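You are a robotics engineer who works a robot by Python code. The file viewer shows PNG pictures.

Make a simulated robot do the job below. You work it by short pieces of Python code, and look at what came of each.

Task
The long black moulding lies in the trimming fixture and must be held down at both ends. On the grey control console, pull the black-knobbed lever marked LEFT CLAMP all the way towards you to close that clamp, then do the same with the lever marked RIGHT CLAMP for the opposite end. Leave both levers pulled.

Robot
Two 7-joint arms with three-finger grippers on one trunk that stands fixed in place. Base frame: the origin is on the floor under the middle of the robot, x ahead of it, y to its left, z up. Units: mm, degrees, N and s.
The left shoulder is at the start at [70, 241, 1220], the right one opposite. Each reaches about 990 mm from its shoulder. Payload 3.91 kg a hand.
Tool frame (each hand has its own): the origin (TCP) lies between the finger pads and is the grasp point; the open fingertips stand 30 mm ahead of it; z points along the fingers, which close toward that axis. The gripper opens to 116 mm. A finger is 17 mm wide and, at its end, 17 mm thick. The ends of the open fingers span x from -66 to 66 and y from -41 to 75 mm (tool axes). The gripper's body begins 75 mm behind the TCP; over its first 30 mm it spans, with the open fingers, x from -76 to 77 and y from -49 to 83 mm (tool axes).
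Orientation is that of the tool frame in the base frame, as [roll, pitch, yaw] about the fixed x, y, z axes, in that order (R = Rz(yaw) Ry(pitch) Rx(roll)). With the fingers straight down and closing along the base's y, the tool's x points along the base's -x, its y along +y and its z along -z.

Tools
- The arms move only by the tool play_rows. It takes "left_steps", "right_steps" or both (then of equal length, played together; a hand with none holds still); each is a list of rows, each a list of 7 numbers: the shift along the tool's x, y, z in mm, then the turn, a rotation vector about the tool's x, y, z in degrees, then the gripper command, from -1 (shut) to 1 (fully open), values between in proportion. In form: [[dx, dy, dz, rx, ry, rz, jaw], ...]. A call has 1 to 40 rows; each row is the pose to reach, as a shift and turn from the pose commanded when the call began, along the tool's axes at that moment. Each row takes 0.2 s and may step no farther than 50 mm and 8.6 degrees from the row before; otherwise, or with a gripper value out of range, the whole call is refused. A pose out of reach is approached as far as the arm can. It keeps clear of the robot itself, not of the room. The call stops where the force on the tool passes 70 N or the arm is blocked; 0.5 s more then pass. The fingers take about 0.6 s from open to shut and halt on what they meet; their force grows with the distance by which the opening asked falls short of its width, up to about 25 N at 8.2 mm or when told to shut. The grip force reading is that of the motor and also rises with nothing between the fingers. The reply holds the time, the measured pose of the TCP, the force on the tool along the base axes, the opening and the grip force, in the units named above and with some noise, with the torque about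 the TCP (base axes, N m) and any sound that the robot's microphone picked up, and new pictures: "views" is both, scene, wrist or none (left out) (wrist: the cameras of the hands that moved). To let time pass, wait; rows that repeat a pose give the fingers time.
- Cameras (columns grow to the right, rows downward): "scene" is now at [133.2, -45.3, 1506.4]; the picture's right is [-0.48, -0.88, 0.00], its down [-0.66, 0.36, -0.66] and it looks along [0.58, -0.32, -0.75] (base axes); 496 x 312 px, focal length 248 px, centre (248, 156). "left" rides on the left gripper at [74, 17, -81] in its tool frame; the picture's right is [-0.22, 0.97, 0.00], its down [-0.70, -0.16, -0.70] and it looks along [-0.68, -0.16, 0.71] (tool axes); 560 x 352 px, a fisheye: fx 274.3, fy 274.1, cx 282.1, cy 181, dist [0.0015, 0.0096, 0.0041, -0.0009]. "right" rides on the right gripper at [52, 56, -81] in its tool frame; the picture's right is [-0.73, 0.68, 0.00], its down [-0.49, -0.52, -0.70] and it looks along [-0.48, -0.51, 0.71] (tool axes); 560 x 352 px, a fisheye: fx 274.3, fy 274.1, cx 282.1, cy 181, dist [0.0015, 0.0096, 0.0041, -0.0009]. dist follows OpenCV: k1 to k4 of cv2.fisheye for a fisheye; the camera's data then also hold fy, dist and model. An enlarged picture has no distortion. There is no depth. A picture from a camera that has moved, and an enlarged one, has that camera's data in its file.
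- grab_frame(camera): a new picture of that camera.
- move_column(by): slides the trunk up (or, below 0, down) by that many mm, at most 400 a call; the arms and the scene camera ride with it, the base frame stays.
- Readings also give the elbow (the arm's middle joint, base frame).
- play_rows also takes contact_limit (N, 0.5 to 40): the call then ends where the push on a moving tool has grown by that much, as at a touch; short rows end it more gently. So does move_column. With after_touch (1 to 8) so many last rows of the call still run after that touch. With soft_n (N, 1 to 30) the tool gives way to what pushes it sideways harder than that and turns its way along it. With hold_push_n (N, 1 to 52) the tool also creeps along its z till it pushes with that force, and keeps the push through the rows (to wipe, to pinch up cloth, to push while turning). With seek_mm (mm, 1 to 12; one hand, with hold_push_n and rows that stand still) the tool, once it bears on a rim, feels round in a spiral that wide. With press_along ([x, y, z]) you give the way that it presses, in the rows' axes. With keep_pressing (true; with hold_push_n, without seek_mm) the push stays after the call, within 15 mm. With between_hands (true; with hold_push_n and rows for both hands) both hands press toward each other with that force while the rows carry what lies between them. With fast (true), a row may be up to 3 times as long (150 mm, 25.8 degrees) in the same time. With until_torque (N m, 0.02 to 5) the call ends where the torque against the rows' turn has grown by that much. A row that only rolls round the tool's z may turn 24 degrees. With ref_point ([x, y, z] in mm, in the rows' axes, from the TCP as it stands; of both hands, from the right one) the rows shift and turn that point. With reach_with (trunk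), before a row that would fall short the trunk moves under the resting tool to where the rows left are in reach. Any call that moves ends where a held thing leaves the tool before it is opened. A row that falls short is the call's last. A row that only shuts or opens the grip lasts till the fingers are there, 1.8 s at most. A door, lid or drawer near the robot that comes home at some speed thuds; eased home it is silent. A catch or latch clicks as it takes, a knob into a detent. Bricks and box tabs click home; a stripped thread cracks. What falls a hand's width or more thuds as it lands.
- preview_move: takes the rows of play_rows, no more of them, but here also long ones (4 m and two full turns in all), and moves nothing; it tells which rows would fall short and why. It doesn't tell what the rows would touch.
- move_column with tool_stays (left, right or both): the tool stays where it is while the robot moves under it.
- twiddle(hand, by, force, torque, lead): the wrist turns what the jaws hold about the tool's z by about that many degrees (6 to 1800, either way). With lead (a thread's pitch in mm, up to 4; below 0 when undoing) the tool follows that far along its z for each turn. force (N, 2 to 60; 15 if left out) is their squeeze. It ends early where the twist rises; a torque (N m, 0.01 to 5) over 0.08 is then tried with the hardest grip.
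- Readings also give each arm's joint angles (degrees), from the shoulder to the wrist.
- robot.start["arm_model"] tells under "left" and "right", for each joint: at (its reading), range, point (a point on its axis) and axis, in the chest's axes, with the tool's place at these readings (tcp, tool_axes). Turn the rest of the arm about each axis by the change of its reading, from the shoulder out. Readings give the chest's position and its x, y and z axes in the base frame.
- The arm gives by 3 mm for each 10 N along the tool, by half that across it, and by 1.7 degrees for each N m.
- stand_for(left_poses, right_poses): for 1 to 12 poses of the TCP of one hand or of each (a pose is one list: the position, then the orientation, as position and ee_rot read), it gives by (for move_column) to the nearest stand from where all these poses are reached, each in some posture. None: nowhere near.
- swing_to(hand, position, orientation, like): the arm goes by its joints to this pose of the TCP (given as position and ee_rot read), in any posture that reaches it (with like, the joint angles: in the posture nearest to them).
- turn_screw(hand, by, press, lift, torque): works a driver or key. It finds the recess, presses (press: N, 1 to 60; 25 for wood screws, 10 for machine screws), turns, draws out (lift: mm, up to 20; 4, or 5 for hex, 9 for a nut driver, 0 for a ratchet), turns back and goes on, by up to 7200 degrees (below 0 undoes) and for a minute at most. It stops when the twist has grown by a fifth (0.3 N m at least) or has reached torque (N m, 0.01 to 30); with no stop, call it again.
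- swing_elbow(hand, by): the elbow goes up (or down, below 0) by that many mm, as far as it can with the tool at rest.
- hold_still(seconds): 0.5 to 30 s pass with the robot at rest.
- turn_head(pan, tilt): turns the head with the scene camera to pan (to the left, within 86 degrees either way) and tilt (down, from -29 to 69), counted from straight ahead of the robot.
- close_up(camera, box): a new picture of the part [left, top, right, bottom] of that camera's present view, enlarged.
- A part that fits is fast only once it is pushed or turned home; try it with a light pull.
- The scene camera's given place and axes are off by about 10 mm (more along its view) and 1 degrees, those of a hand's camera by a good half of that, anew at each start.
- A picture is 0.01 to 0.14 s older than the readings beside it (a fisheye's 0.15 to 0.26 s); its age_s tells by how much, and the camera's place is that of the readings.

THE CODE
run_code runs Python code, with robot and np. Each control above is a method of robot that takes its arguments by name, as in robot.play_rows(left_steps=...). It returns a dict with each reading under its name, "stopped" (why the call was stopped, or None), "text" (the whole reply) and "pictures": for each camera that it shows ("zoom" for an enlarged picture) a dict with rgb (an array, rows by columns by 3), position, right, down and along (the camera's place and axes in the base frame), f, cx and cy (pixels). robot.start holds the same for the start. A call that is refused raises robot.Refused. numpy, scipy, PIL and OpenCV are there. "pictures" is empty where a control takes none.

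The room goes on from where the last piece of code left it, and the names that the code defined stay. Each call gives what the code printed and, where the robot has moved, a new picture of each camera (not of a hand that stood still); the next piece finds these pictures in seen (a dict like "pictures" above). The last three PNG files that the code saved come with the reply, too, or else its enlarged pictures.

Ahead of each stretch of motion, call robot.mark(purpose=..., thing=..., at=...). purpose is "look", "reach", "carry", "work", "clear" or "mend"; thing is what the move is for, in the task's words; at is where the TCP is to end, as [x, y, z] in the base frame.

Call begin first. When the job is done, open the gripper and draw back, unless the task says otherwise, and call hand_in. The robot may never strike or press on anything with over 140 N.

Request:
begin()

```text
The code runs in /workdir/runs/start0.
t: 0.0
left_position: [591.6, 43.9, 1255.2]
left_ee_rot: [179.9, -0.1, 180.0]
left_force: [1.0, 0.6, 0.3]
left_wrist_torque: [0.01, -0.01, 0.01]
left_finger_gap: 115.8
left_grasp_force: 0.0
left_joint angles: [157.8, -2.8, 24.6, 83.3, 19.5, -89.6, 52.1]
left_elbow: [239.4, 208.8, 1549.7]
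right_position: [563.0, -435.6, 1259.6]
right_ee_rot: [179.8, -0.2, -180.0]
right_force: [0.5, 0.2, 0.6]
right_wrist_torque: [-0.01, 0.0, -0.01]
right_finger_gap: 116.0
right_grasp_force: 0.1
right_joint angles: [141.0, 62.0, 60.0, 88.7, 61.1, 135.6, 153.0]
right_elbow: [209.5, -553.5, 1362.7]
trunk travel left (down, up): [-757.0, 83.0]
chest position: [4.3, -2.3, 1219.6]
chest axes: [[1.0, 0.0, -0.0037], [0.0, 1.0, 0.0018], [0.0037, -0.0018, 1.0]]
head pan, tilt: [-28.7, 48.3]
at 0 s; pictures: scene, right, left
```

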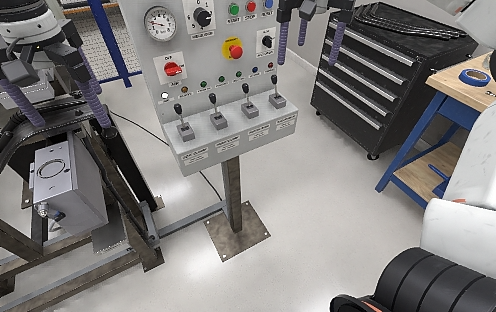

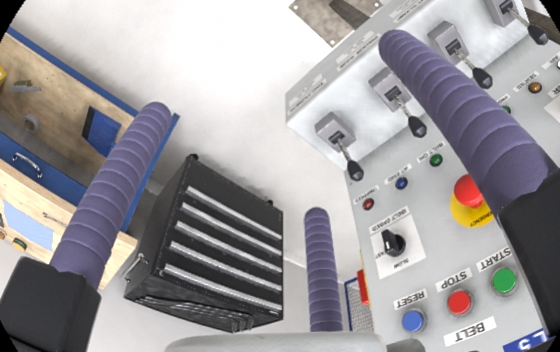

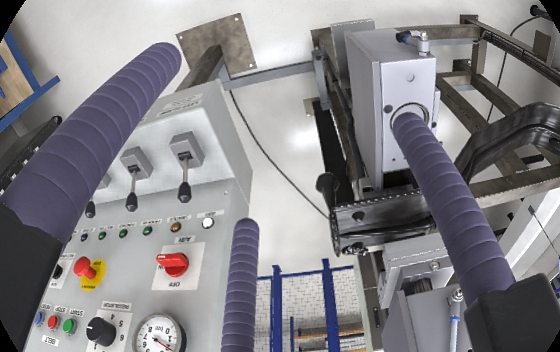

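```python
from PIL import Image
print(robot.start.keys())
def save(p,name): Image.fromarray(np.asarray(p['rgb']).astype('uint8')).save(name)
for k,p in robot.start['pictures'].items():
    print(k,{a:b for a,b in p.items() if a!='rgb'})
z1=robot.close_up(camera='scene',box=[160,70,310,175])
print(z1['text']); print({a:b for a,b in z1['pictures']['zoom'].items() if a!='rgb'}, z1['pictures']['zoom']['rgb'].shape)
z2=robot.close_up(camera='scene',box=[170,120,250,170])
z3=robot.close_up(camera='scene',box=[230,100,310,150])
print(robot.start['arm_model'])
```

```text
dict_keys(['stopped', 'text', 't', 'left_position', 'left_ee_rot', 'left_force', 'left_wrist_torque', 'left_finger_gap', 'left_grasp_force', 'left_joint angles', 'left_elbow', 'right_position', 'right_ee_rot', 'right_force', 'right_wrist_torque', 'right_finger_gap', 'right_grasp_force', 'right_joint angles', 'right_elbow', 'trunk travel left (down, up)', 'chest position', 'chest axes', 'head pan, tilt', 'pictures', 'arm_model'])
scene {'position': array([ 133.2,  -45.3, 1506.4]), 'right': array([-4.805e-01, -8.770e-01,  2.000e-04]), 'down': array([-0.657 ,  0.3598, -0.6624]), 'along': array([ 0.5809, -0.3184, -0.7491]), 'f': 247.6, 'cx': 248.0, 'cy': 156.0, 'age_s': 0.114}
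right {'position': array([ 511.5, -379.5, 1340.6]), 'right': array([ 7.324e-01,  6.807e-01, -7.000e-04]), 'down': array([ 0.4877, -0.524 ,  0.6982]), 'along': array([ 0.475 , -0.5118, -0.7159]), 'f': 274.3, 'cx': 282.1, 'cy': 181.0, 'fy': 274.1, 'dist': array([ 0.0015,  0.0096,  0.0041, -0.0009]), 'model': 'fisheye', 'age_s': 0.202}
left {'position': array([ 515.7,   60. , 1336. ]), 'right': array([2.233e-01, 9.747e-01, 7.000e-04]), 'down': array([ 0.6973, -0.1603,  0.6987]), 'along': array([ 0.6811, -0.1555, -0.7154]), 'f': 274.3, 'cx': 282.1, 'cy': 181.0, 'fy': 274.1, 'dist': array([ 0.0015,  0.0096,  0.0041, -0.0009]), 'model': 'fisheye', 'age_s': 0.25}
2.97 times; it has an f, cx and cy of its own
{'position': array([ 133.2,  -45.3, 1506.4]), 'right': array([-4.805e-01, -8.770e-01,  2.000e-04]), 'down': array([-0.657 ,  0.3598, -0.6624]), 'along': array([ 0.5809, -0.3184, -0.7491]), 'f': 735.9, 'cx': 286.6, 'cy': 255.5, 'age_s': 0.114} (312, 496, 3)
{'left': {'at': [157.79, -2.77, 24.6, 83.33, 19.47, -89.62, 52.06], 'range': [[-66.0, 170.0], [-23.0, 147.0], [-147.0, 147.0], [2.0, 144.0], [-164.0, 164.0], [-164.0, 164.0], [-172.0, 172.0]], 'point': [[65.5, 167.3, 0.3], [65.5, 243.2, 0.2], [107.1, 238.0, 103.0], [231.2, 212.4, 331.3], [349.0, 160.1, 331.6], [580.6, 49.0, 265.7], [580.9, 48.9, 210.7]], 'axis': [[0.0, -1.0, 0.0018], [-0.9272, 0.0007, 0.3746], [-0.3741, 0.0467, -0.9262], [0.4025, 0.908, -0.1168], [-0.8733, 0.4191, 0.2485], [-0.6861, -0.5311, 0.4972], [-0.0064, 0.0026, 1.0]], 'slides': [False, False, False, False, False, False, False], 'tcp': [582.0, 48.5, 40.7], 'tool_axes': [[-1.0, 0.0001, -0.0064], [0.0001, 1.0, -0.0026], [0.0064, -0.0026, -1.0]]}, 'right': {'at': [141.03, 61.99, 60.0, 88.73, 61.08, 135.64, 153.0], 'range': [[-66.0, 170.0], [-23.0, 147.0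], [-147.0, 147.0], [2.0, 144.0], [-164.0, 164.0], [-164.0, 164.0], [-172.0, 172.0]], 'point': [[65.5, -162.9, 0.9], [65.5, -238.8, 1.0], [98.2, -336.7, 41.9], [202.6, -552.1, 146.4], [320.7, -532.7, 194.4], [552.6, -429.9, 271.4], [553.0, -430.1, 216.4]], 'axis': [[0.0, -1.0, 0.0018], [0.7797, -0.0011, -0.6261], [0.294, -0.8822, 0.3678], [-0.3989, 0.2364, 0.886], [0.8749, 0.3875, 0.2905], [0.3965, 0.7702, -0.4996], [0.0064, -0.0026, -1.0]], 'slides': [False, False, False, False, False, False, False], 'tcp': [554.1, -430.5, 46.4], 'tool_axes': [[-1.0, 0.0001, -0.0064], [0.0002, 1.0, -0.0026], [0.0064, -0.0026, -1.0]]}}
at 0 s; pictures: 002_zoom.png, 003_zoom.png, 004_zoom.png
```

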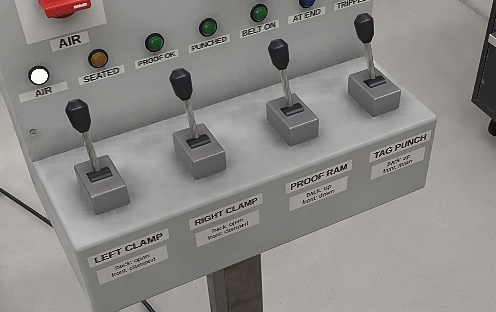

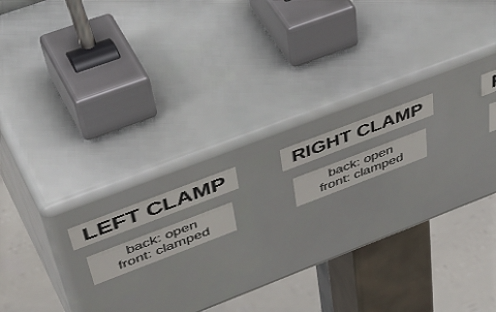

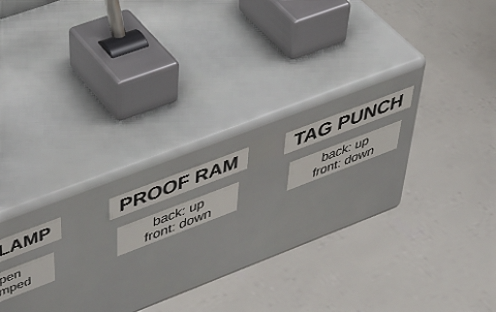

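```python
def zoom(cam,box):
    r=robot.close_up(camera=cam,box=box); p=r['pictures']['zoom']; print(r['text'],p['rgb'].shape,{a:b for a,b in p.items() if a!='rgb'}); return p
def big(p,name,s=2):
    im=Image.fromarray(np.asarray(p['rgb']).astype('uint8')); im.resize((im.width*s,im.height*s),Image.BICUBIC).save(name)
zs=zoom('scene',[160,90,245,145]); zl=zoom('left',[105,125,225,220]); zr=zoom('right',[420,0,560,95])
big(zs,'a.png');big(zl,'b.png');big(zr,'c.png')
```

```text
5.67 times; it has an f, cx and cy of its own (312, 496, 3) {'position': array([ 133.2,  -45.3, 1506.4]), 'right': array([-4.805e-01, -8.770e-01,  2.000e-04]), 'down': array([-0.657 ,  0.3598, -0.6624]), 'along': array([ 0.5809, -0.3184, -0.7491]), 'f': 1404.8, 'cx': 506.1, 'cy': 374.4, 'age_s': 0.114}
3.70 times; it has an f, cx and cy of its own (560, 560, 3) {'position': array([ 515.7,   60. , 1336. ]), 'right': array([2.233e-01, 9.747e-01, 7.000e-04]), 'down': array([ 0.6973, -0.1603,  0.6987]), 'along': array([ 0.6811, -0.1555, -0.7154]), 'f': 1014.5, 'cx': 774.1, 'cy': 317.7, 'age_s': 0.25}
1.14 times; it has an f, cx and cy of its own (560, 560, 3) {'position': array([ 511.5, -379.5, 1340.6]), 'right': array([ 7.324e-01,  6.807e-01, -7.000e-04]), 'down': array([ 0.4877, -0.524 ,  0.6982]), 'along': array([ 0.475 , -0.5118, -0.7159]), 'f': 313.1, 'cx': -111.5, 'cy': 671.1, 'age_s': 0.202}
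at 0 s; pictures: a.png, b.png, c.png
```

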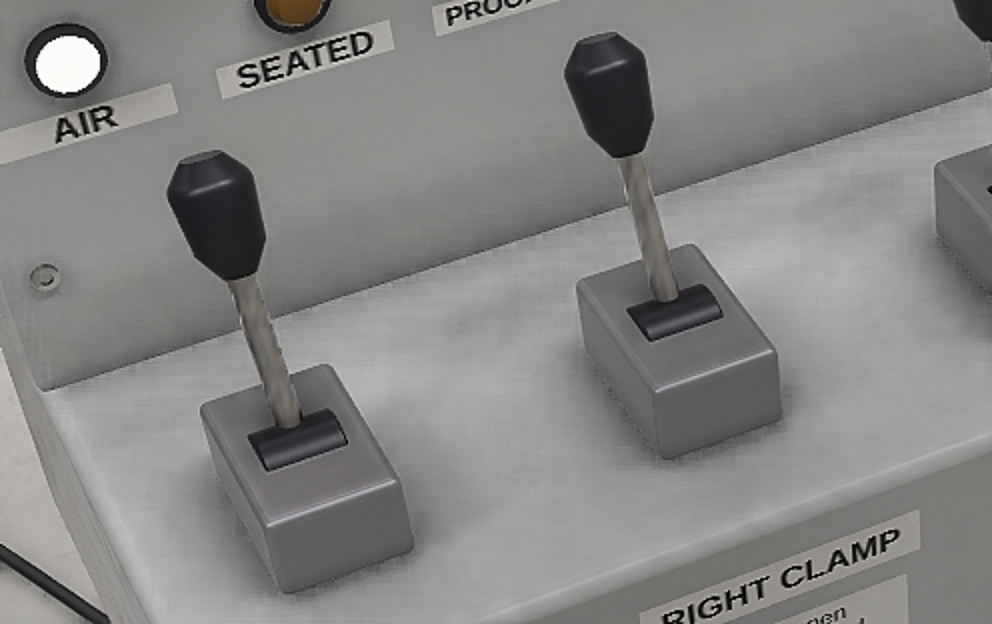

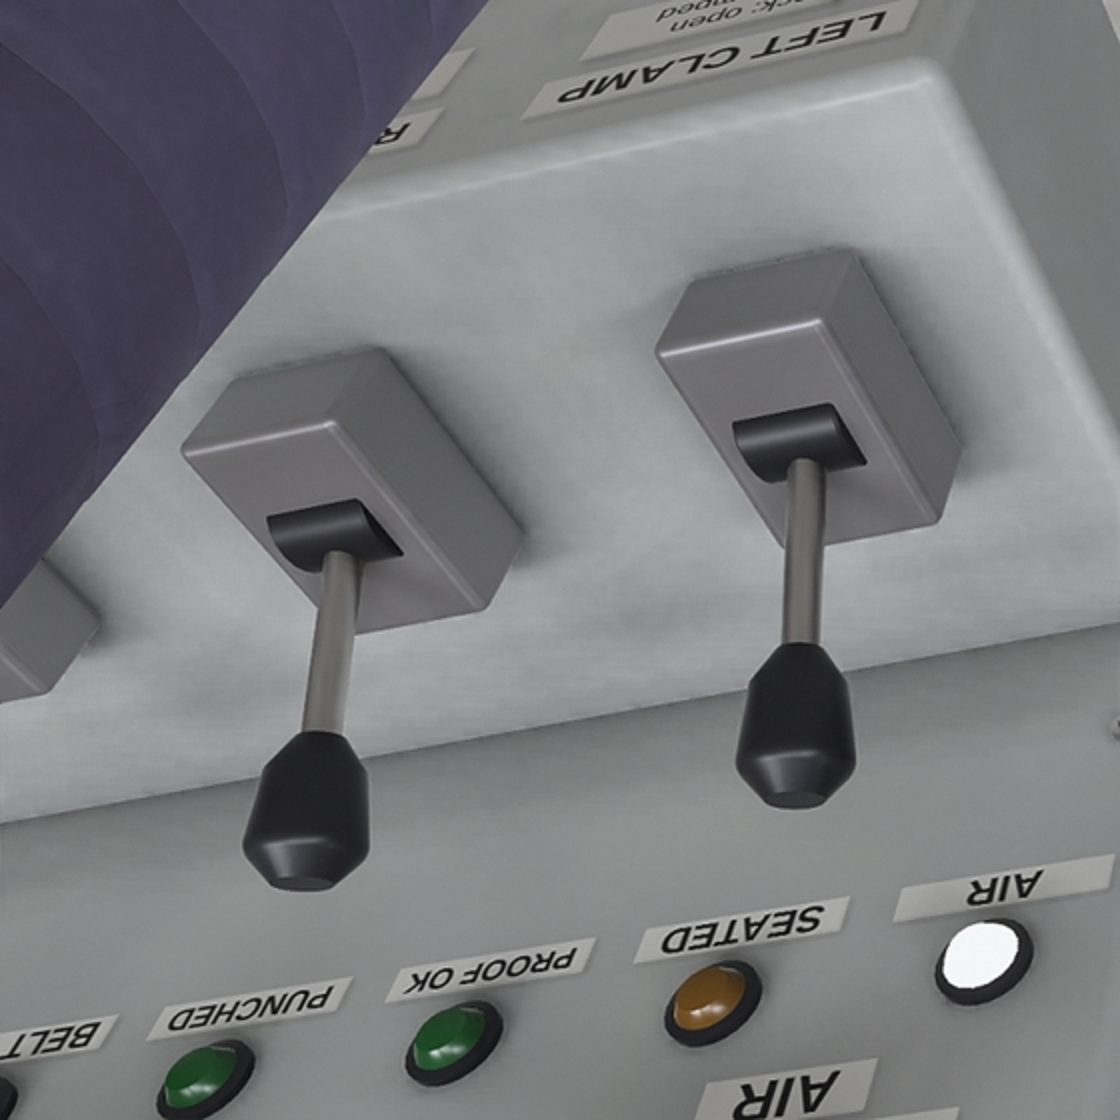

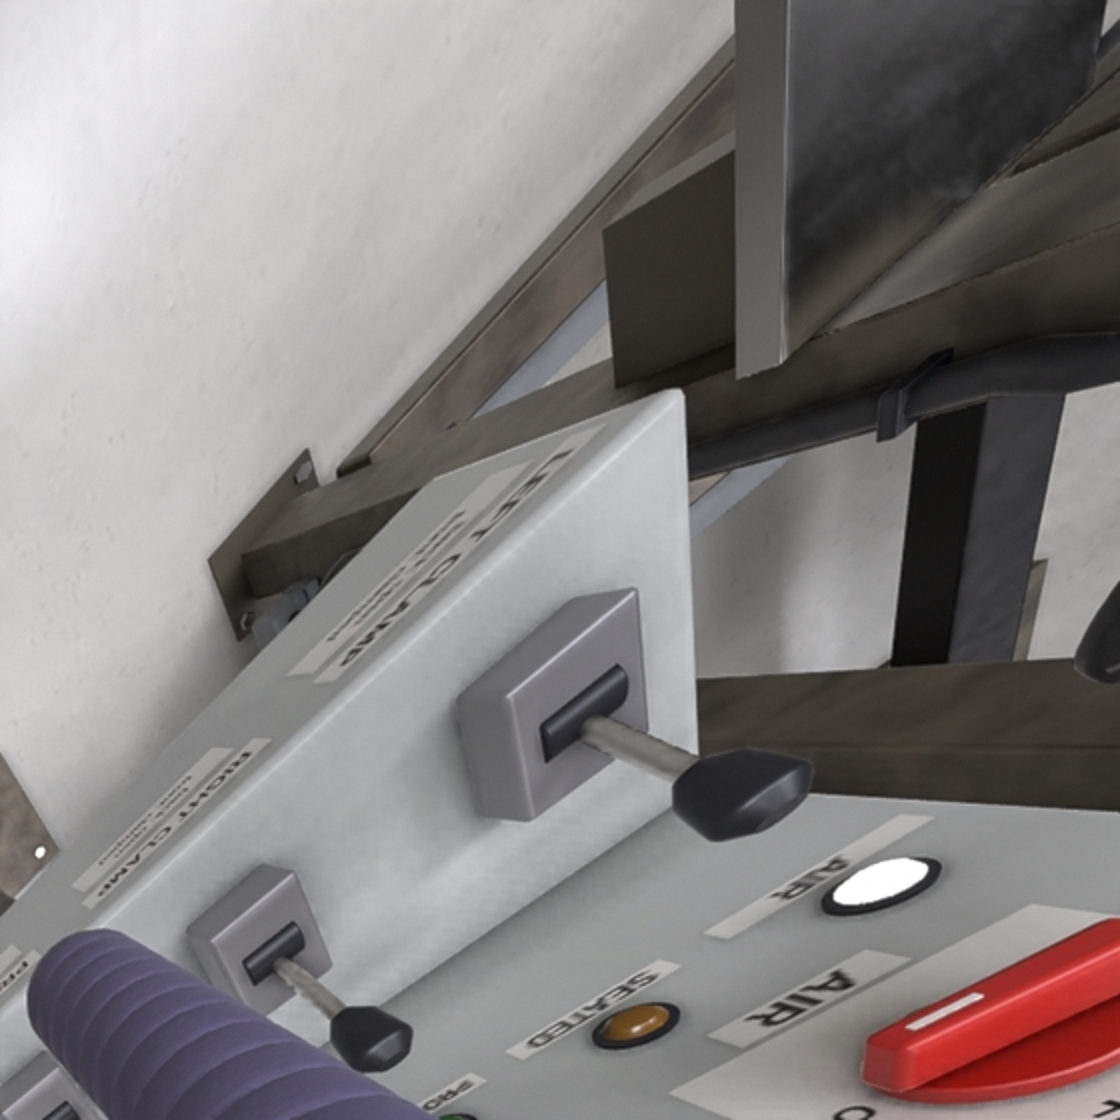

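```python
np.set_printoptions(precision=1,suppress=True)
def ray(p,u,v,s=2):
    u=u/s;v=v/s
    d=p['right']*(u-p['cx'])/p['f']+p['down']*(v-p['cy'])/p['f']+p['along']
    return np.array(p['position']),d/np.linalg.norm(d)
def tri(rays):
    A=np.zeros((3,3));b=np.zeros(3)
    for o,d in rays:
        M=np.eye(3)-np.outer(d,d);A+=M;b+=M@o
    x=np.linalg.solve(A,b)
    return x,np.array([np.linalg.norm(np.cross(x-o,d)) for o,d in rays])
pts={
'top1':[(201,157),(796,799),(810,773)],
'neck1':[(241,276),(802,648),(683,768)],
'stem1':[(287,424),(806,463),(590,730)],
'top2':[(598,37),(302,883),(411,1043)],
'neck2':[(628,153),(322,736),(340,1014)],
'stem2':[(665,297),(343,555),(280,966)],
'h1FL':[(268,526),(819,322),(637,590)],
'h1FR':[(398,480),(658,353),(508,697)],
'h1BL':[(201,406),(938,523),(648,730)],
'h1BR':[(329,364),None,(530,820)],
'h2FL':[(656,392),(331,423),(294,870)],
'h2FR':[(775,349),(183,451),(212,941)],
'h2BL':[(578,283),(483,609),(331,966)],
'air':[(66,61),(981,958),(882,881)],
'deskFL':[None,(925,75),(680,393)],
}
P={}
for k,v in pts.items():
    rs=[ray(p,*uv) for p,uv in zip([zs,zl,zr],v) if uv]
    x,e=tri(rs);P[k]=x
    x2=tri(rs[-2:])
    print(k,x,e,'| last two',x2)
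```

```text
top1 [ 773.8 -152.1 1060.3] [ 7.7 11.4  3.8] | last two (array([ 774. , -153.7, 1065.3]), array([7.4, 7.4]))
neck1 [ 767.7 -155.8 1024.4] [ 8.8 10.5  2.3] | last two (array([ 767.4, -158.8, 1030.3]), array([5.7, 5.7]))
stem1 [ 751.  -155.6  985.8] [10.3  9.5  1. ] | last two (array([ 750.6, -159.1,  993.6]), array([3.1, 3.1]))
top2 [ 775.9 -265.5 1060.6] [ 9.  10.6  1.7] | last two (array([ 776.4, -266. , 1066.4]), array([5.9, 5.9]))
neck2 [ 767.9 -269.8 1025.9] [ 9.7 10.4  1.1] | last two (array([ 767.7, -271.7, 1032.7]), array([5., 5.]))
stem2 [ 750.8 -270.2  986.6] [10.6  9.9  0.8] | last two (array([ 750.4, -272.3,  994.7]), array([3.6, 3.6]))
h1FL [ 718.  -137.5  982.1] [ 9.8 10.2  0.6] | last two (array([ 718. , -140.9,  990.1]), array([4.2, 4.2]))
h1FR [ 718.1 -174.6  982.2] [9.6 9.8 0.4] | last two (array([ 718.1, -177.4,  989.9]), array([3.9, 3.9]))
h1BL [ 773.3 -136.7  982.5] [ 9.8 10.9  1.3] | last two (array([ 772.8, -139.9,  990.1]), array([5.3, 5.3]))
h1BR [ 778.  -170.2  971.1] [3. 3.] | last two (array([ 778. , -170.2,  971.1]), array([3., 3.]))
h2FL [ 716.9 -251.5  983.4] [10.2 10.8  0.8] | last two (array([ 716.9, -253.5,  991.7]), array([4.9, 4.9]))
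h2FR [ 717.5 -288.7  983.4] [ 9.9 10.   0.2] | last two (array([ 717.5, -289.9,  991.7]), array([4.1, 4.1]))
h2BL [ 773.6 -251.6  983.1] [10.7 11.2  0.7] | last two (array([ 773.1, -253.7,  991.2]), array([5.1, 5.1]))
air [ 831.1 -135.1 1062.7] [ 9.3 10.1  1.4] | last two (array([ 830.8, -138.1, 1068.2]), array([5.1, 5.1]))
deskFL [ 684.6 -108.5  961.7] [3.7 3.7] | last two (array([ 684.6, -108.5,  961.7]), array([3.7, 3.7]))
at 0 s; pictures: none, as the robot has not moved
```

```python
zs2=zoom('scene',[130,0,300,107]); zl2=zoom('left',[20,200,240,352]); zr2=zoom('right',[280,60,480,260])
big(zs2,'a.png');big(zl2,'b.png');big(zr2,'c.png')
```

```text
2.92 times; it has an f, cx and cy of its own (312, 496, 3) {'position': array([ 133.2,  -45.3, 1506.4]), 'right': array([-0.5, -0.9,  0. ]), 'down': array([-0.7,  0.4, -0.7]), 'along': array([ 0.6, -0.3, -0.7]), 'f': 722.1, 'cx': 344.2, 'cy': 454.9, 'age_s': 0.114}
1.31 times; it has an f, cx and cy of its own (560, 560, 3) {'position': array([ 515.7,   60. , 1336. ]), 'right': array([0.2, 1. , 0. ]), 'down': array([ 0.7, -0.2,  0.7]), 'along': array([ 0.7, -0.2, -0.7]), 'f': 359.6, 'cx': 615.4, 'cy': 66.3, 'age_s': 0.25}
2.13 times; it has an f, cx and cy of its own (560, 560, 3) {'position': array([ 511.5, -379.5, 1340.6]), 'right': array([ 0.7,  0.7, -0. ]), 'down': array([ 0.5, -0.5,  0.7]), 'along': array([ 0.5, -0.5, -0.7]), 'f': 583.4, 'cx': 4.7, 'cy': 344.1, 'age_s': 0.202}
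at 0 s; pictures: a.png, b.png, c.png
```

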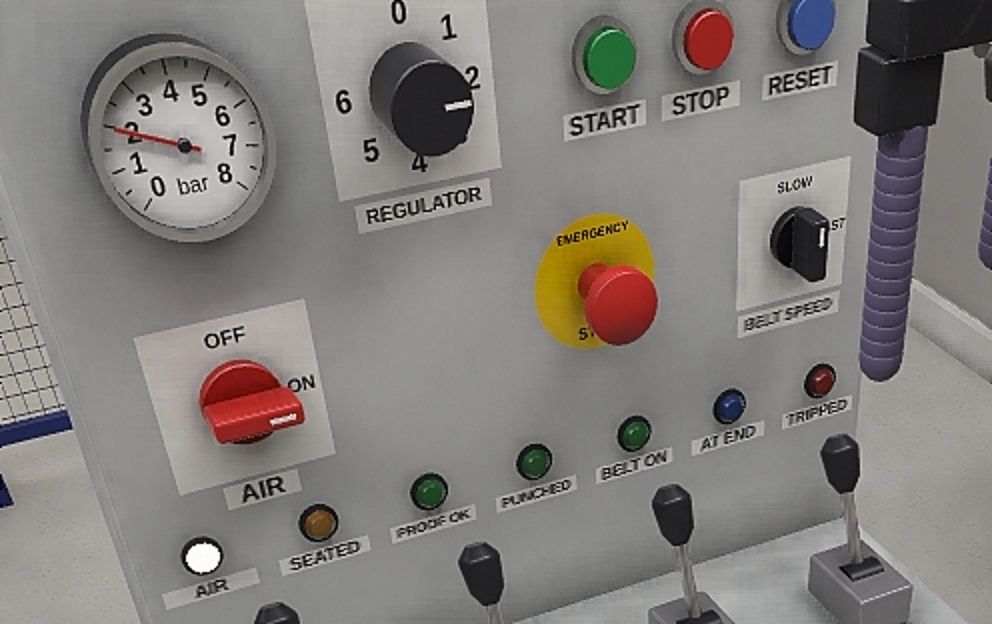

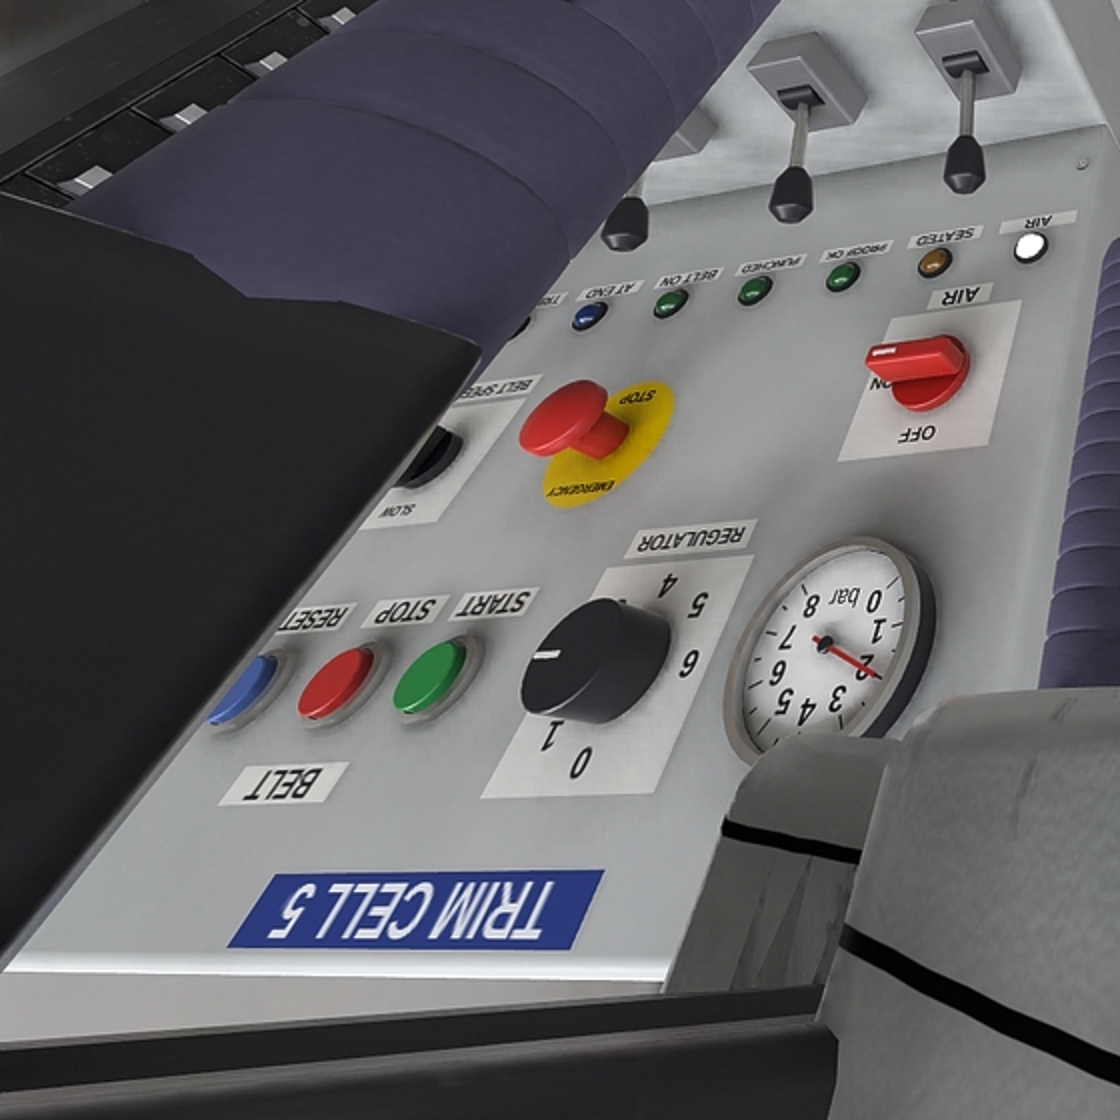

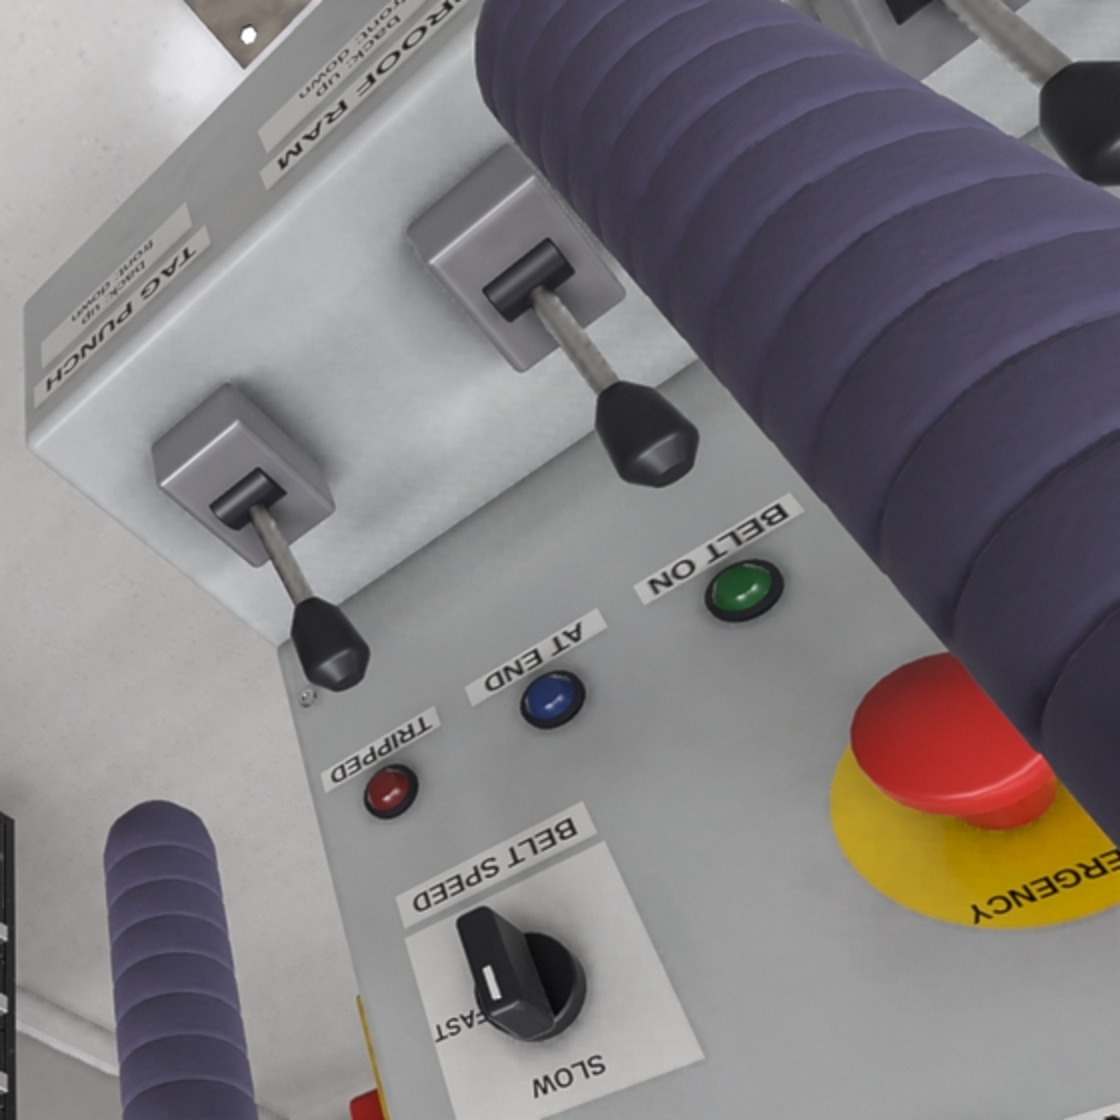

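```python
za=zoom('scene',[250,0,380,82]); zb=zoom('scene',[0,0,200,150]); zc=robot.grab_frame(camera='left')['pictures']['left']
big(za,'a.png');big(zb,'b.png');big(zc,'c.png')
```

```text
3.81 times; it has an f, cx and cy of its own (312, 496, 3) {'position': array([ 133.2,  -45.3, 1506.4]), 'right': array([-0.5, -0.9,  0. ]), 'down': array([-0.7,  0.4, -0.7]), 'along': array([ 0.6, -0.3, -0.7]), 'f': 942.3, 'cx': -6.9, 'cy': 593.6, 'age_s': 0.114}
2.08 times; it has an f, cx and cy of its own (312, 496, 3) {'position': array([ 133.2,  -45.3, 1506.4]), 'right': array([-0.5, -0.9,  0. ]), 'down': array([-0.7,  0.4, -0.7]), 'along': array([ 0.6, -0.3, -0.7]), 'f': 515.1, 'cx': 515.8, 'cy': 324.5, 'age_s': 0.114}
at 0 s; pictures: a.png, b.png, c.png
```

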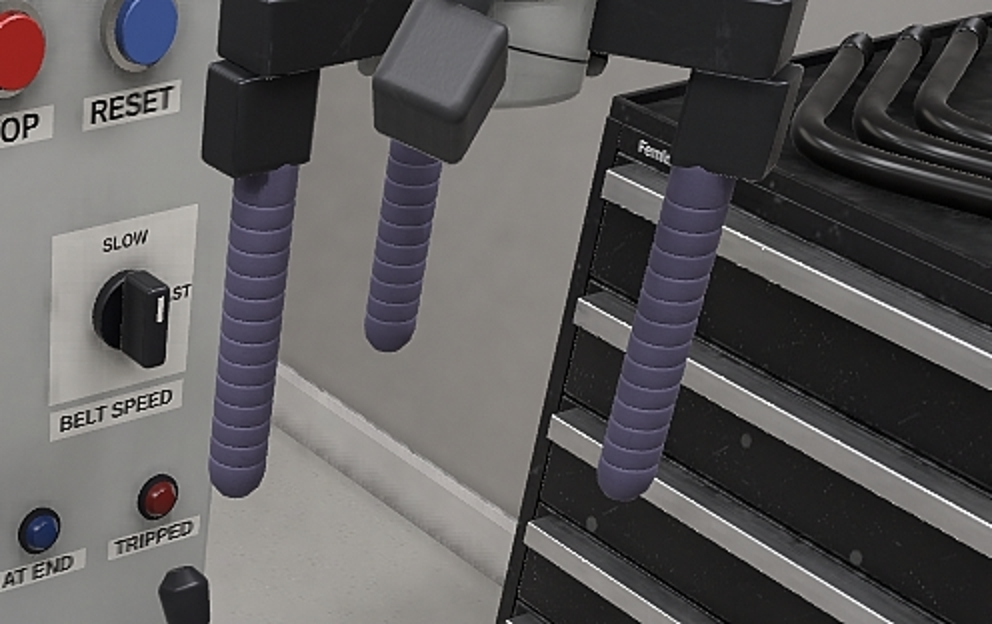

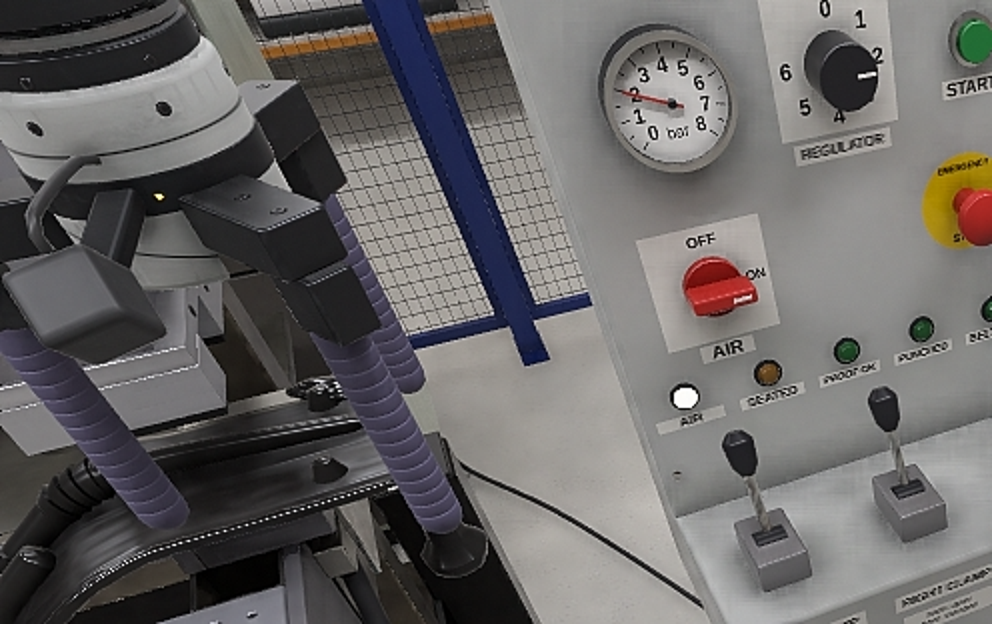

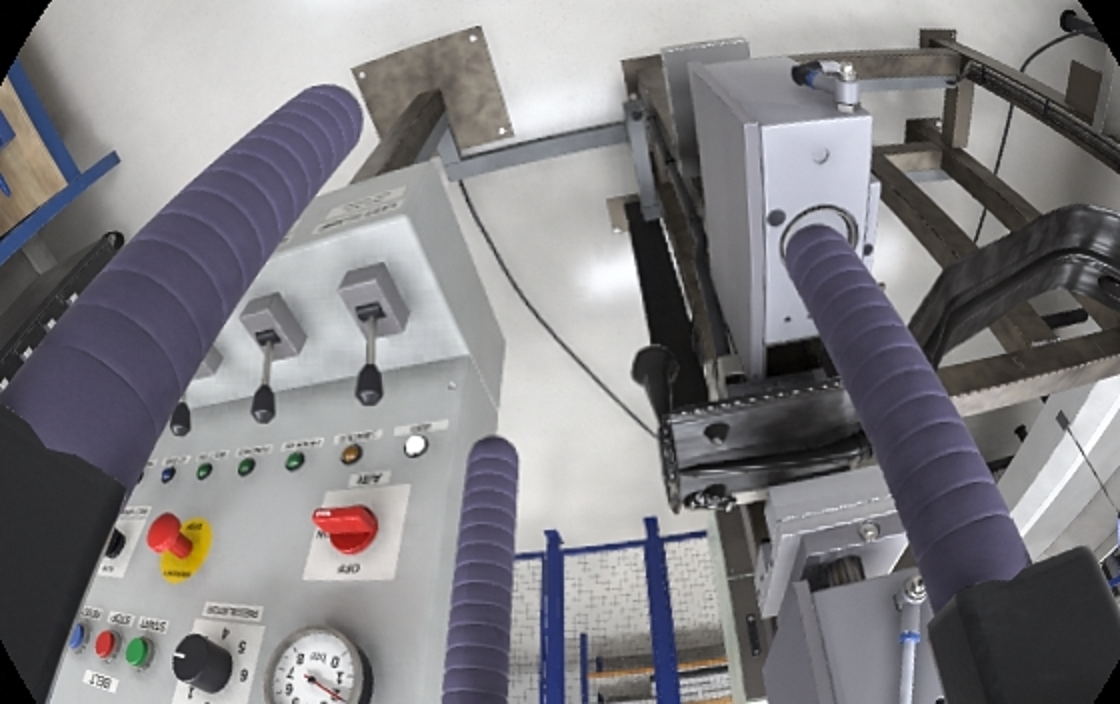

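```python
from scipy.spatial.transform import Rotation as Rot
from scipy.optimize import least_squares
S=robot.start
def Rm(e): return Rot.from_euler('xyz',e,degrees=True).as_matrix()
obs=[]
for k,v in pts.items():
    for c,(p,uv) in enumerate(zip([zs,zl,zr],v)):
        if uv: obs.append((k,c,p,uv))
more={'atend':[(730,407),(588,315),(551,699)],'belton':[(635,434),(669,303),(743,590)],
'top3':[(672,490),(622,247),(667,473)],'top4':[(842,439),None,(343,681)],'tripped':[(821,381),None,(390,792)],
'spdmark':[(822,237),None,(491,982)],'airmark':[(284,418),(884,352),None],'regmark':[(458,105),(545,655),None],
'gauge':[(185,146),(824,644),None],'estop':[(623,306),(560,417),None],'airplTL':[(134,338),(988,445),None],'airplTR':[(304,299),(838,461),None],
'airplBL':[(179,494),(1022,300),None],'start':[(611,59),(426,676),None],'seated':[(319,523),(934,262),None],'spdTL':[(740,181),None,(704,1057)]}
for k,v in more.items():
    for c,(p,uv) in enumerate(zip([zs2,zl2,zr2],v)):
        if uv: obs.append((k,c,p,uv))
obs+= [('airmark',2,zr,(945,1011)),('seated',2,zr,(636,1023)),('airplBL',2,zr,(1030,906))]
# finger-tip sphere centres (known)
RR=Rm(S['right_ee_rot']);pR=np.array(S['right_position']);RL=Rm(S['left_ee_rot']);pL=np.array(S['left_position'])
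fA=np.array([0,66.5,21.5]);fB=np.array([57.6,-33.2,21.5]);fC=np.array([-57.6,-33.2,21.5])
def proj(p,X,dp=np.zeros(3),dr=np.zeros(3)):
    Rc=Rot.from_rotvec(dr,degrees=True).as_matrix()@np.array([p['right'],p['down'],p['along']]).T
    q=Rc.T@(X-p['position']-dp)
    if p.get('model')=='fisheye':
        r=np.hypot(q[0],q[1]);th=np.arctan2(r,q[2]);k=p['dist'];td=th*(1+k[0]*th**2+k[1]*th**4+k[2]*th**6+k[3]*th**8)
        return 2*np.array([p['cx']+p['f']*td*q[0]/r,p['cy']+p['fy']*td*q[1]/r])
    return 2*np.array([p['cx']+p['f']*q[0]/q[2],p['cy']+p['f']*q[1]/q[2]])
for f in (fA,fB,fC): print(proj(za,pR+RR@f),proj(zb,pL+RL@f),proj(zc,pL+RL@f),proj(S['pictures']['right'],pR+RR@f)/2)
names=sorted({o[0] for o in obs})
X0=np.array([tri([ray(o[2],*o[3]) for o in obs if o[0]==n])[0] for n in names])
known=[(0,za,pR+RR@fA,(237,469),4),(0,za,pR+RR@fB,(626,473),4),(0,za,pR+RR@fC,(390,327),4),(0,zb,pL+RL@fA,(163,503),3),(0,zb,pL+RL@fB,(436,510),3),(0,zb,pL+RL@fC,(405,373),3)]
def res(x):
    C=x[:18].reshape(3,6);X=x[18:].reshape(-1,3);r=[]
    for n,c,p,uv in obs: r+=list((proj(p,X[names.index(n)],C[c,:3],C[c,3:])-uv)/2.5)
    for c,p,Xk,uv,s in known: r+=list((proj(p,Xk,C[c,:3],C[c,3:])-uv)/s)
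    for c,(a,b) in enumerate([(8,.7),(4,.45),(4,.45)]): r+=list(C[c,:3]/a)+list(C[c,3:]/b)
    return np.array(r)
sol=least_squares(res,np.r_[np.zeros(18),X0.ravel()],loss='soft_l1')
print(sol.x[:18].reshape(3,6),np.sqrt(np.mean(sol.fun**2)))
P=dict(zip(names,sol.x[18:].reshape(-1,3)));CAM=sol.x[:18].reshape(3,6)
for n in names: print(n,P[n])
```

```text
[249.6 433.9] [158. 491.] [842.9 249.9] [397.1  48.3]
[643.5 438.8] [437.5 495.3] [339.4 102.6] [143.6 122. ]
[403.6 290.5] [402.1 356.5] [506.6 454.5] [312.5 225.5]
[[-4.   0.1  2.1 -0.5 -0.7 -0. ]
 [-3.7  4.3 -1.5  0.3  0.2  0.2]
 [-0.3 -6.   6.3  0.   0.  -0.1]] 0.7908732650090492
air [ 838.1 -136.2 1061.3]
airmark [ 810.8 -189.8 1141.1]
airplBL [ 842.  -134.5 1098. ]
airplTL [ 839.8 -134.  1183. ]
airplTR [ 840.  -218.3 1183.1]
atend [ 841.5 -466.5 1060.6]
belton [ 841.  -400.3 1060.9]
deskFL [ 686.8 -104.9  952.5]
estop [ 807.3 -378.2 1157.3]
gauge [ 820.8 -175.3 1267.6]
h1BL [ 778.5 -137.6  980.8]
h1BR [ 778.6 -176.   980.7]
h1FL [ 721.4 -138.2  981. ]
h1FR [ 721.7 -175.9  980.5]
h2BL [ 779.7 -254.7  980.3]
h2FL [ 721.7 -254.4  980.9]
h2FR [ 722.3 -292.2  980.4]
neck1 [ 773.5 -157.  1022.8]
neck2 [ 774.2 -273.3 1023.5]
regmark [ 807.8 -297.9 1268.1]
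seated [ 839.3 -202.1 1061. ]
spdTL [ 845.6 -471.2 1191.1]
spdmark [ 816.6 -508.8 1163.5]
start [ 830.4 -387.4 1268.1]
stem1 [ 754.1 -156.6  984.5]
stem2 [ 755.3 -273.3  984.1]
top1 [ 782.3 -153.2 1058.5]
top2 [ 784.  -268.6 1058.2]
top3 [ 789.6 -396.7 1051.8]
top4 [ 789.3 -514.  1052.4]
tripped [ 843.3 -533.3 1059.8]
at 0 s; pictures: none, as the robot has not moved
```

```python
R0=np.diag([-1.,1,-1])
def Ry(a): return Rot.from_euler('y',a,degrees=True).as_matrix()
def Rz(a): return Rot.from_euler('z',a,degrees=True).as_matrix()
def Rg(phi,roll=30): return Ry(-phi)@Rz(roll)@R0
def jaw(g): return g/58-1
def rows_from(p0,Rr0,poses):
    return [list(map(float,np.r_[Rr0.T@(p-p0),Rot.from_matrix(Rr0.T@R).as_rotvec(degrees=True),j])) for p,R,j in poses]
def lev(piv,a,r): return piv+r*np.array([np.sin(np.radians(a)),0,np.cos(np.radians(a))])
piv1=np.array([750,-157,976.5]);piv2=np.array([751,-273.3,976.5])
for roll in (30,-90):
    poses=[]
    for pv in (piv1,piv2):
        g=lev(pv,27,70);R=Rg(35,roll)
        poses+=[(g-70*R[:,2],R,0),(g,R,0)]
        for d in (18,36,54): poses.append((lev(pv,27-d,70),Rg(35+d,roll),0))
    r=robot.preview_move(right_steps=rows_from(pR,RR,poses));print(roll,r['text'])
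# own arm model for joint check
M=S['arm_model']['right'];CH=np.array(S['chest axes']).T;CP=np.array(S['chest position'])
def fk(q):
    T=np.eye(4);pl=[]
    for i in range(7):
        a=np.array(M['axis'][i]);a=a/np.linalg.norm(a);p=np.array(M['point'][i]);R=Rot.from_rotvec(a*(q[i]-M['at'][i]),degrees=True).as_matrix()
        pl.append(CP+CH@(T[:3,:3]@p+T[:3,3]))
        A=np.eye(4);A[:3,:3]=R;A[:3,3]=p-R@p;T=T@A
    return CP+CH@(T[:3,:3]@np.array(M['tcp'])+T[:3,3]),CH@T[:3,:3]@np.array(M['tool_axes']).T,np.array(pl)
def ik(p,R,q0):
    def f(q):
        a,b,_=fk(q);return np.r_[a-p,5*Rot.from_matrix(b@R.T).as_rotvec(degrees=True),0.05*(q-q0)]
    lo,hi=np.array(M['range']).T
    s=least_squares(f,np.clip(q0,lo+.1,hi-.1),bounds=(lo,hi));return s.x,np.linalg.norm(s.fun[:6])
def interp(p0,Ra,p1,Rb,t): return p0+(p1-p0)*t,Ra@Rot.from_rotvec(t*Rot.from_matrix(Ra.T@Rb).as_rotvec()).as_matrix()
for roll in (30,-90):
    q=np.array(M['at']);g=lev(piv1,27,70);R=Rg(35,roll)
    for t in np.linspace(0,1,8)[1:]:
        q,e=ik(*interp(pR,RR,g-70*R[:,2],R,t),q)
    print(roll,q,e,fk(q)[2][3])
    for d in (0,18,36,54):
        q,e=ik(lev(piv1,27-d,70),Rg(35+d,roll),q);print('  ',d,q,round(e,1),fk(q)[2][3])
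```

```text
30 right hand would fall short: row 5, 6, 9, 10 (row 5: joint 3, 7 at its end (1 is at the shoulder); short by 19.0 mm and 16.0 degrees; another posture of the arm reaches the last pose; with reach_with the robot looks for a place from which the rows are in reach)
-90 right hand would fall short: row 1, 2, 3, 4, 5, 6, 7, 8, 9, 10 (row 1: joint 3, 6, 7 at its end (1 is at the shoulder); short by 236.0 mm and 61.0 degrees; another posture of the arm reaches the last pose; with reach_with the robot looks for a place from which the rows are in reach)
30 [ 81.   39.2 110.   97.   24.6 101.5 172. ] 0.013955325578427618 [ 373.9 -451.4 1183.1]
   0 [ 75.9  35.5 110.1  88.7  23.3  93.8 172. ] 0.0 [ 382.2 -430.9 1153.2]
   18 [ 53.6  35.  130.5 103.9  -4.5  92.3 172. ] 0.1 [ 337.8 -433.2 1048.7]
   36 [ 31.7  27.8 146.  112.8 -25.5  78.1 172. ] 0.0 [ 269.1 -397.4  948.1]
   54 [ 23.9  23.3 147.  116.6 -40.5  70.5 172. ] 54.6 [ 235.3 -371.2  913.8]
-90 [ 76.5  11.6 147.   59.5 -46.6 164.  172. ] 269.36330242127144 [ 432.3 -297.9 1161.2]
   0 [ 72.1  10.7 147.   60.7 -50.  164.  172. ] 277.4 [ 427.5 -292.1 1133.1]
   18 [  34.6   -6.5  147.   117.9 -111.3  164.   172. ] 300.9 [ 299.8 -181.4  934.3]
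   36 [  29.5  -11.3  147.   130.1 -116.6  164.   172. ] 313.9 [ 270.4 -151.3  920.4]
   54 [  28.2  -12.   147.   138.3 -116.1  164.   172. ] 343.1 [ 263.4 -146.6  917.2]
at 0 s; pictures: scene
```

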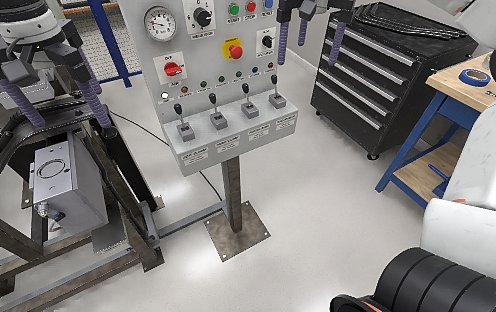

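```python
for roll,phi,frac in ((150,35,1),(150,35,.5),(30,35,0),(30,30,.4)):
    q=np.array(M['at']);g=lev(piv1,27,70);R=Rg(phi,roll)
    for t in np.linspace(0,1,12)[1:]:
        q,e=ik(*interp(pR,RR,g-70*R[:,2],R,t),q)
    print(roll,phi,frac,q,round(e,1),fk(q)[2][3])
    for d in (0,18,36,54):
        q,e=ik(lev(piv1,27-d,70),Rg(phi+frac*d,roll),q);print('  ',d,q,round(e,1),fk(q)[2][3],fk(q)[2][5])
    poses=[]
    for pv in (piv1,piv2):
        g=lev(pv,27,70);R=Rg(phi,roll)
        poses+=[(g-70*R[:,2],R,0),(g,R,0)]
        for d in (20,40,60): poses.append((lev(pv,27-d,70),Rg(phi+frac*d,roll),0))
    r=robot.preview_move(right_steps=rows_from(pR,RR,poses));print(r['text'])
```

```text
150 35 1 [115.9  37.8  64.4  97.   58.   71.   74.5] 0.0 [ 355.1 -444.9 1343. ]
   0 [108.8  34.   64.1  88.7  56.9  65.1  75. ] 0.0 [ 380.4 -424.  1310.4] [ 652.7 -157.  1223.2]
   18 [106.   41.   64.8 103.9  24.7  65.   97.7] 0.1 [ 360.8 -461.6 1289. ] [ 581.3 -157.  1181.1]
   36 [100.3  44.4  63.5 112.8  -9.7  73.4 113.4] 0.0 [ 352.5 -479.5 1256.4] [ 526.3 -157.  1118.9]
   54 [ 93.2  44.   60.  114.4 -42.7  87.5 121.5] 0.0 [ 356.2 -477.9 1219.9] [ 493.3 -157.  1042.8]
every row is in reach
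150 35 0.5 [115.9  37.8  64.4  97.   58.   71.   74.5] 0.0 [ 355.1 -444.9 1343. ]
   0 [108.8  34.   64.1  88.7  56.9  65.1  75. ] 0.0 [ 380.4 -424.  1310.4] [ 652.7 -157.  1223.2]
   18 [109.3  38.6  63.5  99.4  41.2  64.1  88.3] 0.0 [ 364.8 -449.3 1308. ] [ 604.7 -157.  1207.5]
   36 [108.2  42.3  62.7 108.3  23.3  66.5 100. ] 0.0 [ 353.3 -468.6 1297.2] [ 559.4 -157.  1181.1]
   54 [105.5  44.6  61.1 115.    4.3  71.5 109.4] 0.0 [ 347.2 -480.8 1280.6] [ 519.6 -157.  1144.5]
every row is in reach
30 35 0 [ 81.   39.2 110.   97.   24.6 101.5 172. ] 0.0 [ 373.9 -451.4 1183.1]
   0 [ 75.9  35.5 110.1  88.7  23.3  93.8 172. ] 0.0 [ 382.2 -430.9 1153.2] [ 652.7 -157.  1223.2]
   18 [ 74.6  37.2 112.   93.5  21.2  97.3 172. ] 0.0 [ 375.  -440.8 1148.7] [ 631.8 -157.  1229.9]
   36 [ 72.3  38.8 114.2  98.2  18.6 100.5 172. ] 0.0 [ 366.6 -449.6 1139.3] [ 609.9 -157.  1229.9]
   54 [ 69.1  40.  116.7 102.6  15.7 103.1 172. ] 0.0 [ 357.3 -456.8 1125.6] [ 589.1 -157.  1223.2]
every row is in reach
30 30 0.4 [ 88.7  38.2 101.9  91.9  34.8  99.6 172. ] 0.0 [ 380.3 -445.2 1219.6]
   0 [ 82.8  34.9 102.3  84.7  32.9  92.8 172. ] 0.0 [ 389.9 -426.8 1186.3] [ 669.2 -157.  1233.7]
   18 [ 71.9  37.2 114.7  95.   17.7  97.2 172. ] 0.0 [ 371.3 -441.4 1135.9] [ 624.9 -157.1 1224.8]
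   36 [ 61.4  38.2 123.8 104.1   5.   98.9 172. ] 0.0 [ 348.7 -448.5 1088.5] [ 581.6 -157.  1206.4]
   54 [ 50.4  37.8 131.4 111.6  -6.6  97.7 172. ] 0.0 [ 320.5 -448.6 1040.6] [ 541.9 -157.  1178.6]
every row is in reach
at 0 s; pictures: scene
```

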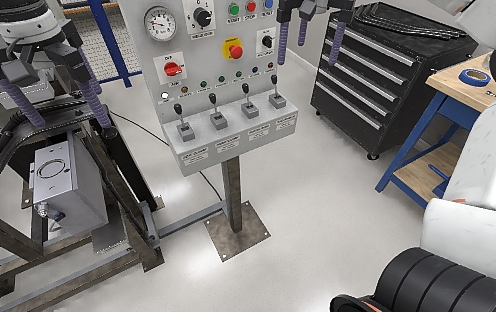

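```python
def prof(n,ramp=3):
    v=np.minimum(1,np.minimum(np.arange(1,n+1),np.arange(n,0,-1))/ramp);return np.cumsum(v)/v.sum()
cur=[pR.copy(),RR.copy()]
def play(poses,**kw):
    global last
    last=robot.play_rows(right_steps=rows_from(cur[0],cur[1],poses),**kw)
    if last['stopped']: cur[0]=np.array(last['right_position']);cur[1]=Rm(last['right_ee_rot'])
    else: cur[0],cur[1]=poses[-1][0].copy(),poses[-1][1].copy()
    print('\n'.join(l for l in last['text'].split('\n') if not l.startswith(('left_','chest axes','head','trunk'))))
    print('aim',poses[-1][0],'rot err',Rot.from_matrix(Rm(last['right_ee_rot'])@poses[-1][1].T).as_rotvec(degrees=True))
    return last
R=Rg(35,150);pre1=lev(piv1,27,70)-70*R[:,2]
robot.mark(purpose='reach',thing='LEFT CLAMP lever',at=list(map(float,pre1)))
r=play([(*interp(cur[0],cur[1],pre1,R,t),jaw(116+(48-116)*min(1,t*1.5))) for t in prof(21)])
```

```text
t: 5.2
right_position: [740.0, -156.7, 1096.9]
right_ee_rot: [-160.9, -30.2, -35.2]
right_force: [-0.5, -0.7, -0.3]
right_wrist_torque: [0.01, -0.02, 0.04]
right_finger_gap: 47.8
right_grasp_force: 0.0
right_joint angles: [117.0, 37.9, 64.0, 98.4, 57.2, 71.6, 75.6]
right_elbow: [353.7, -445.4, 1346.2]
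right joints allow a turn about the tool's z of: [150.0, -250.0]
chest position: [6.3, -1.2, 1219.0]
aim [ 741.6 -157.  1096.2] rot err [-0.4 -0.2 -0.1]
at 5 s; pictures: scene, right
```

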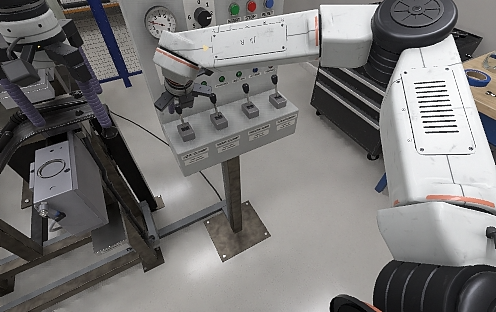

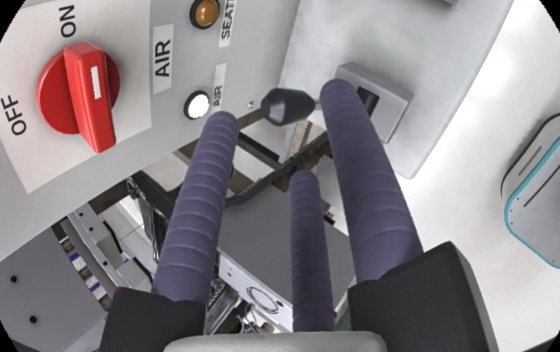

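```python
pose1=(np.array(last['right_position']),Rm(last['right_ee_rot']))
yr=zoom('right',[170,30,430,210]); ys=zoom('scene',[150,85,235,145]); yl=zoom('left',[100,125,230,260])
big(yr,'a.png');big(ys,'b.png');big(yl,'c.png')
```

```text
1.76 times; it has an f, cx and cy of its own (560, 560, 3) {'position': array([ 706.8, -230.3, 1173.6]), 'right': array([-0.8, -0.2, -0.6]), 'down': array([-0.5,  0.7,  0.5]), 'along': array([ 0.3,  0.7, -0.7]), 'f': 483.0, 'cx': 234.2, 'cy': 417.9, 'age_s': 0.22}
5.20 times; it has an f, cx and cy of its own (312, 496, 3) {'position': array([ 134.1,  -43.9, 1506.3]), 'right': array([-0.5, -0.9,  0. ]), 'down': array([-0.7,  0.4, -0.7]), 'along': array([ 0.6, -0.3, -0.7]), 'f': 1287.8, 'cx': 536.6, 'cy': 369.2, 'age_s': 0.099}
3.33 times; it has an f, cx and cy of its own (560, 560, 3) {'position': array([ 515.8,   60.3, 1336.3]), 'right': array([0.2, 1. , 0. ]), 'down': array([ 0.7, -0.2,  0.7]), 'along': array([ 0.7, -0.2, -0.7]), 'f': 912.8, 'cx': 735.5, 'cy': 231.3, 'age_s': 0.235}
at 5 s; pictures: a.png, b.png, c.png
```

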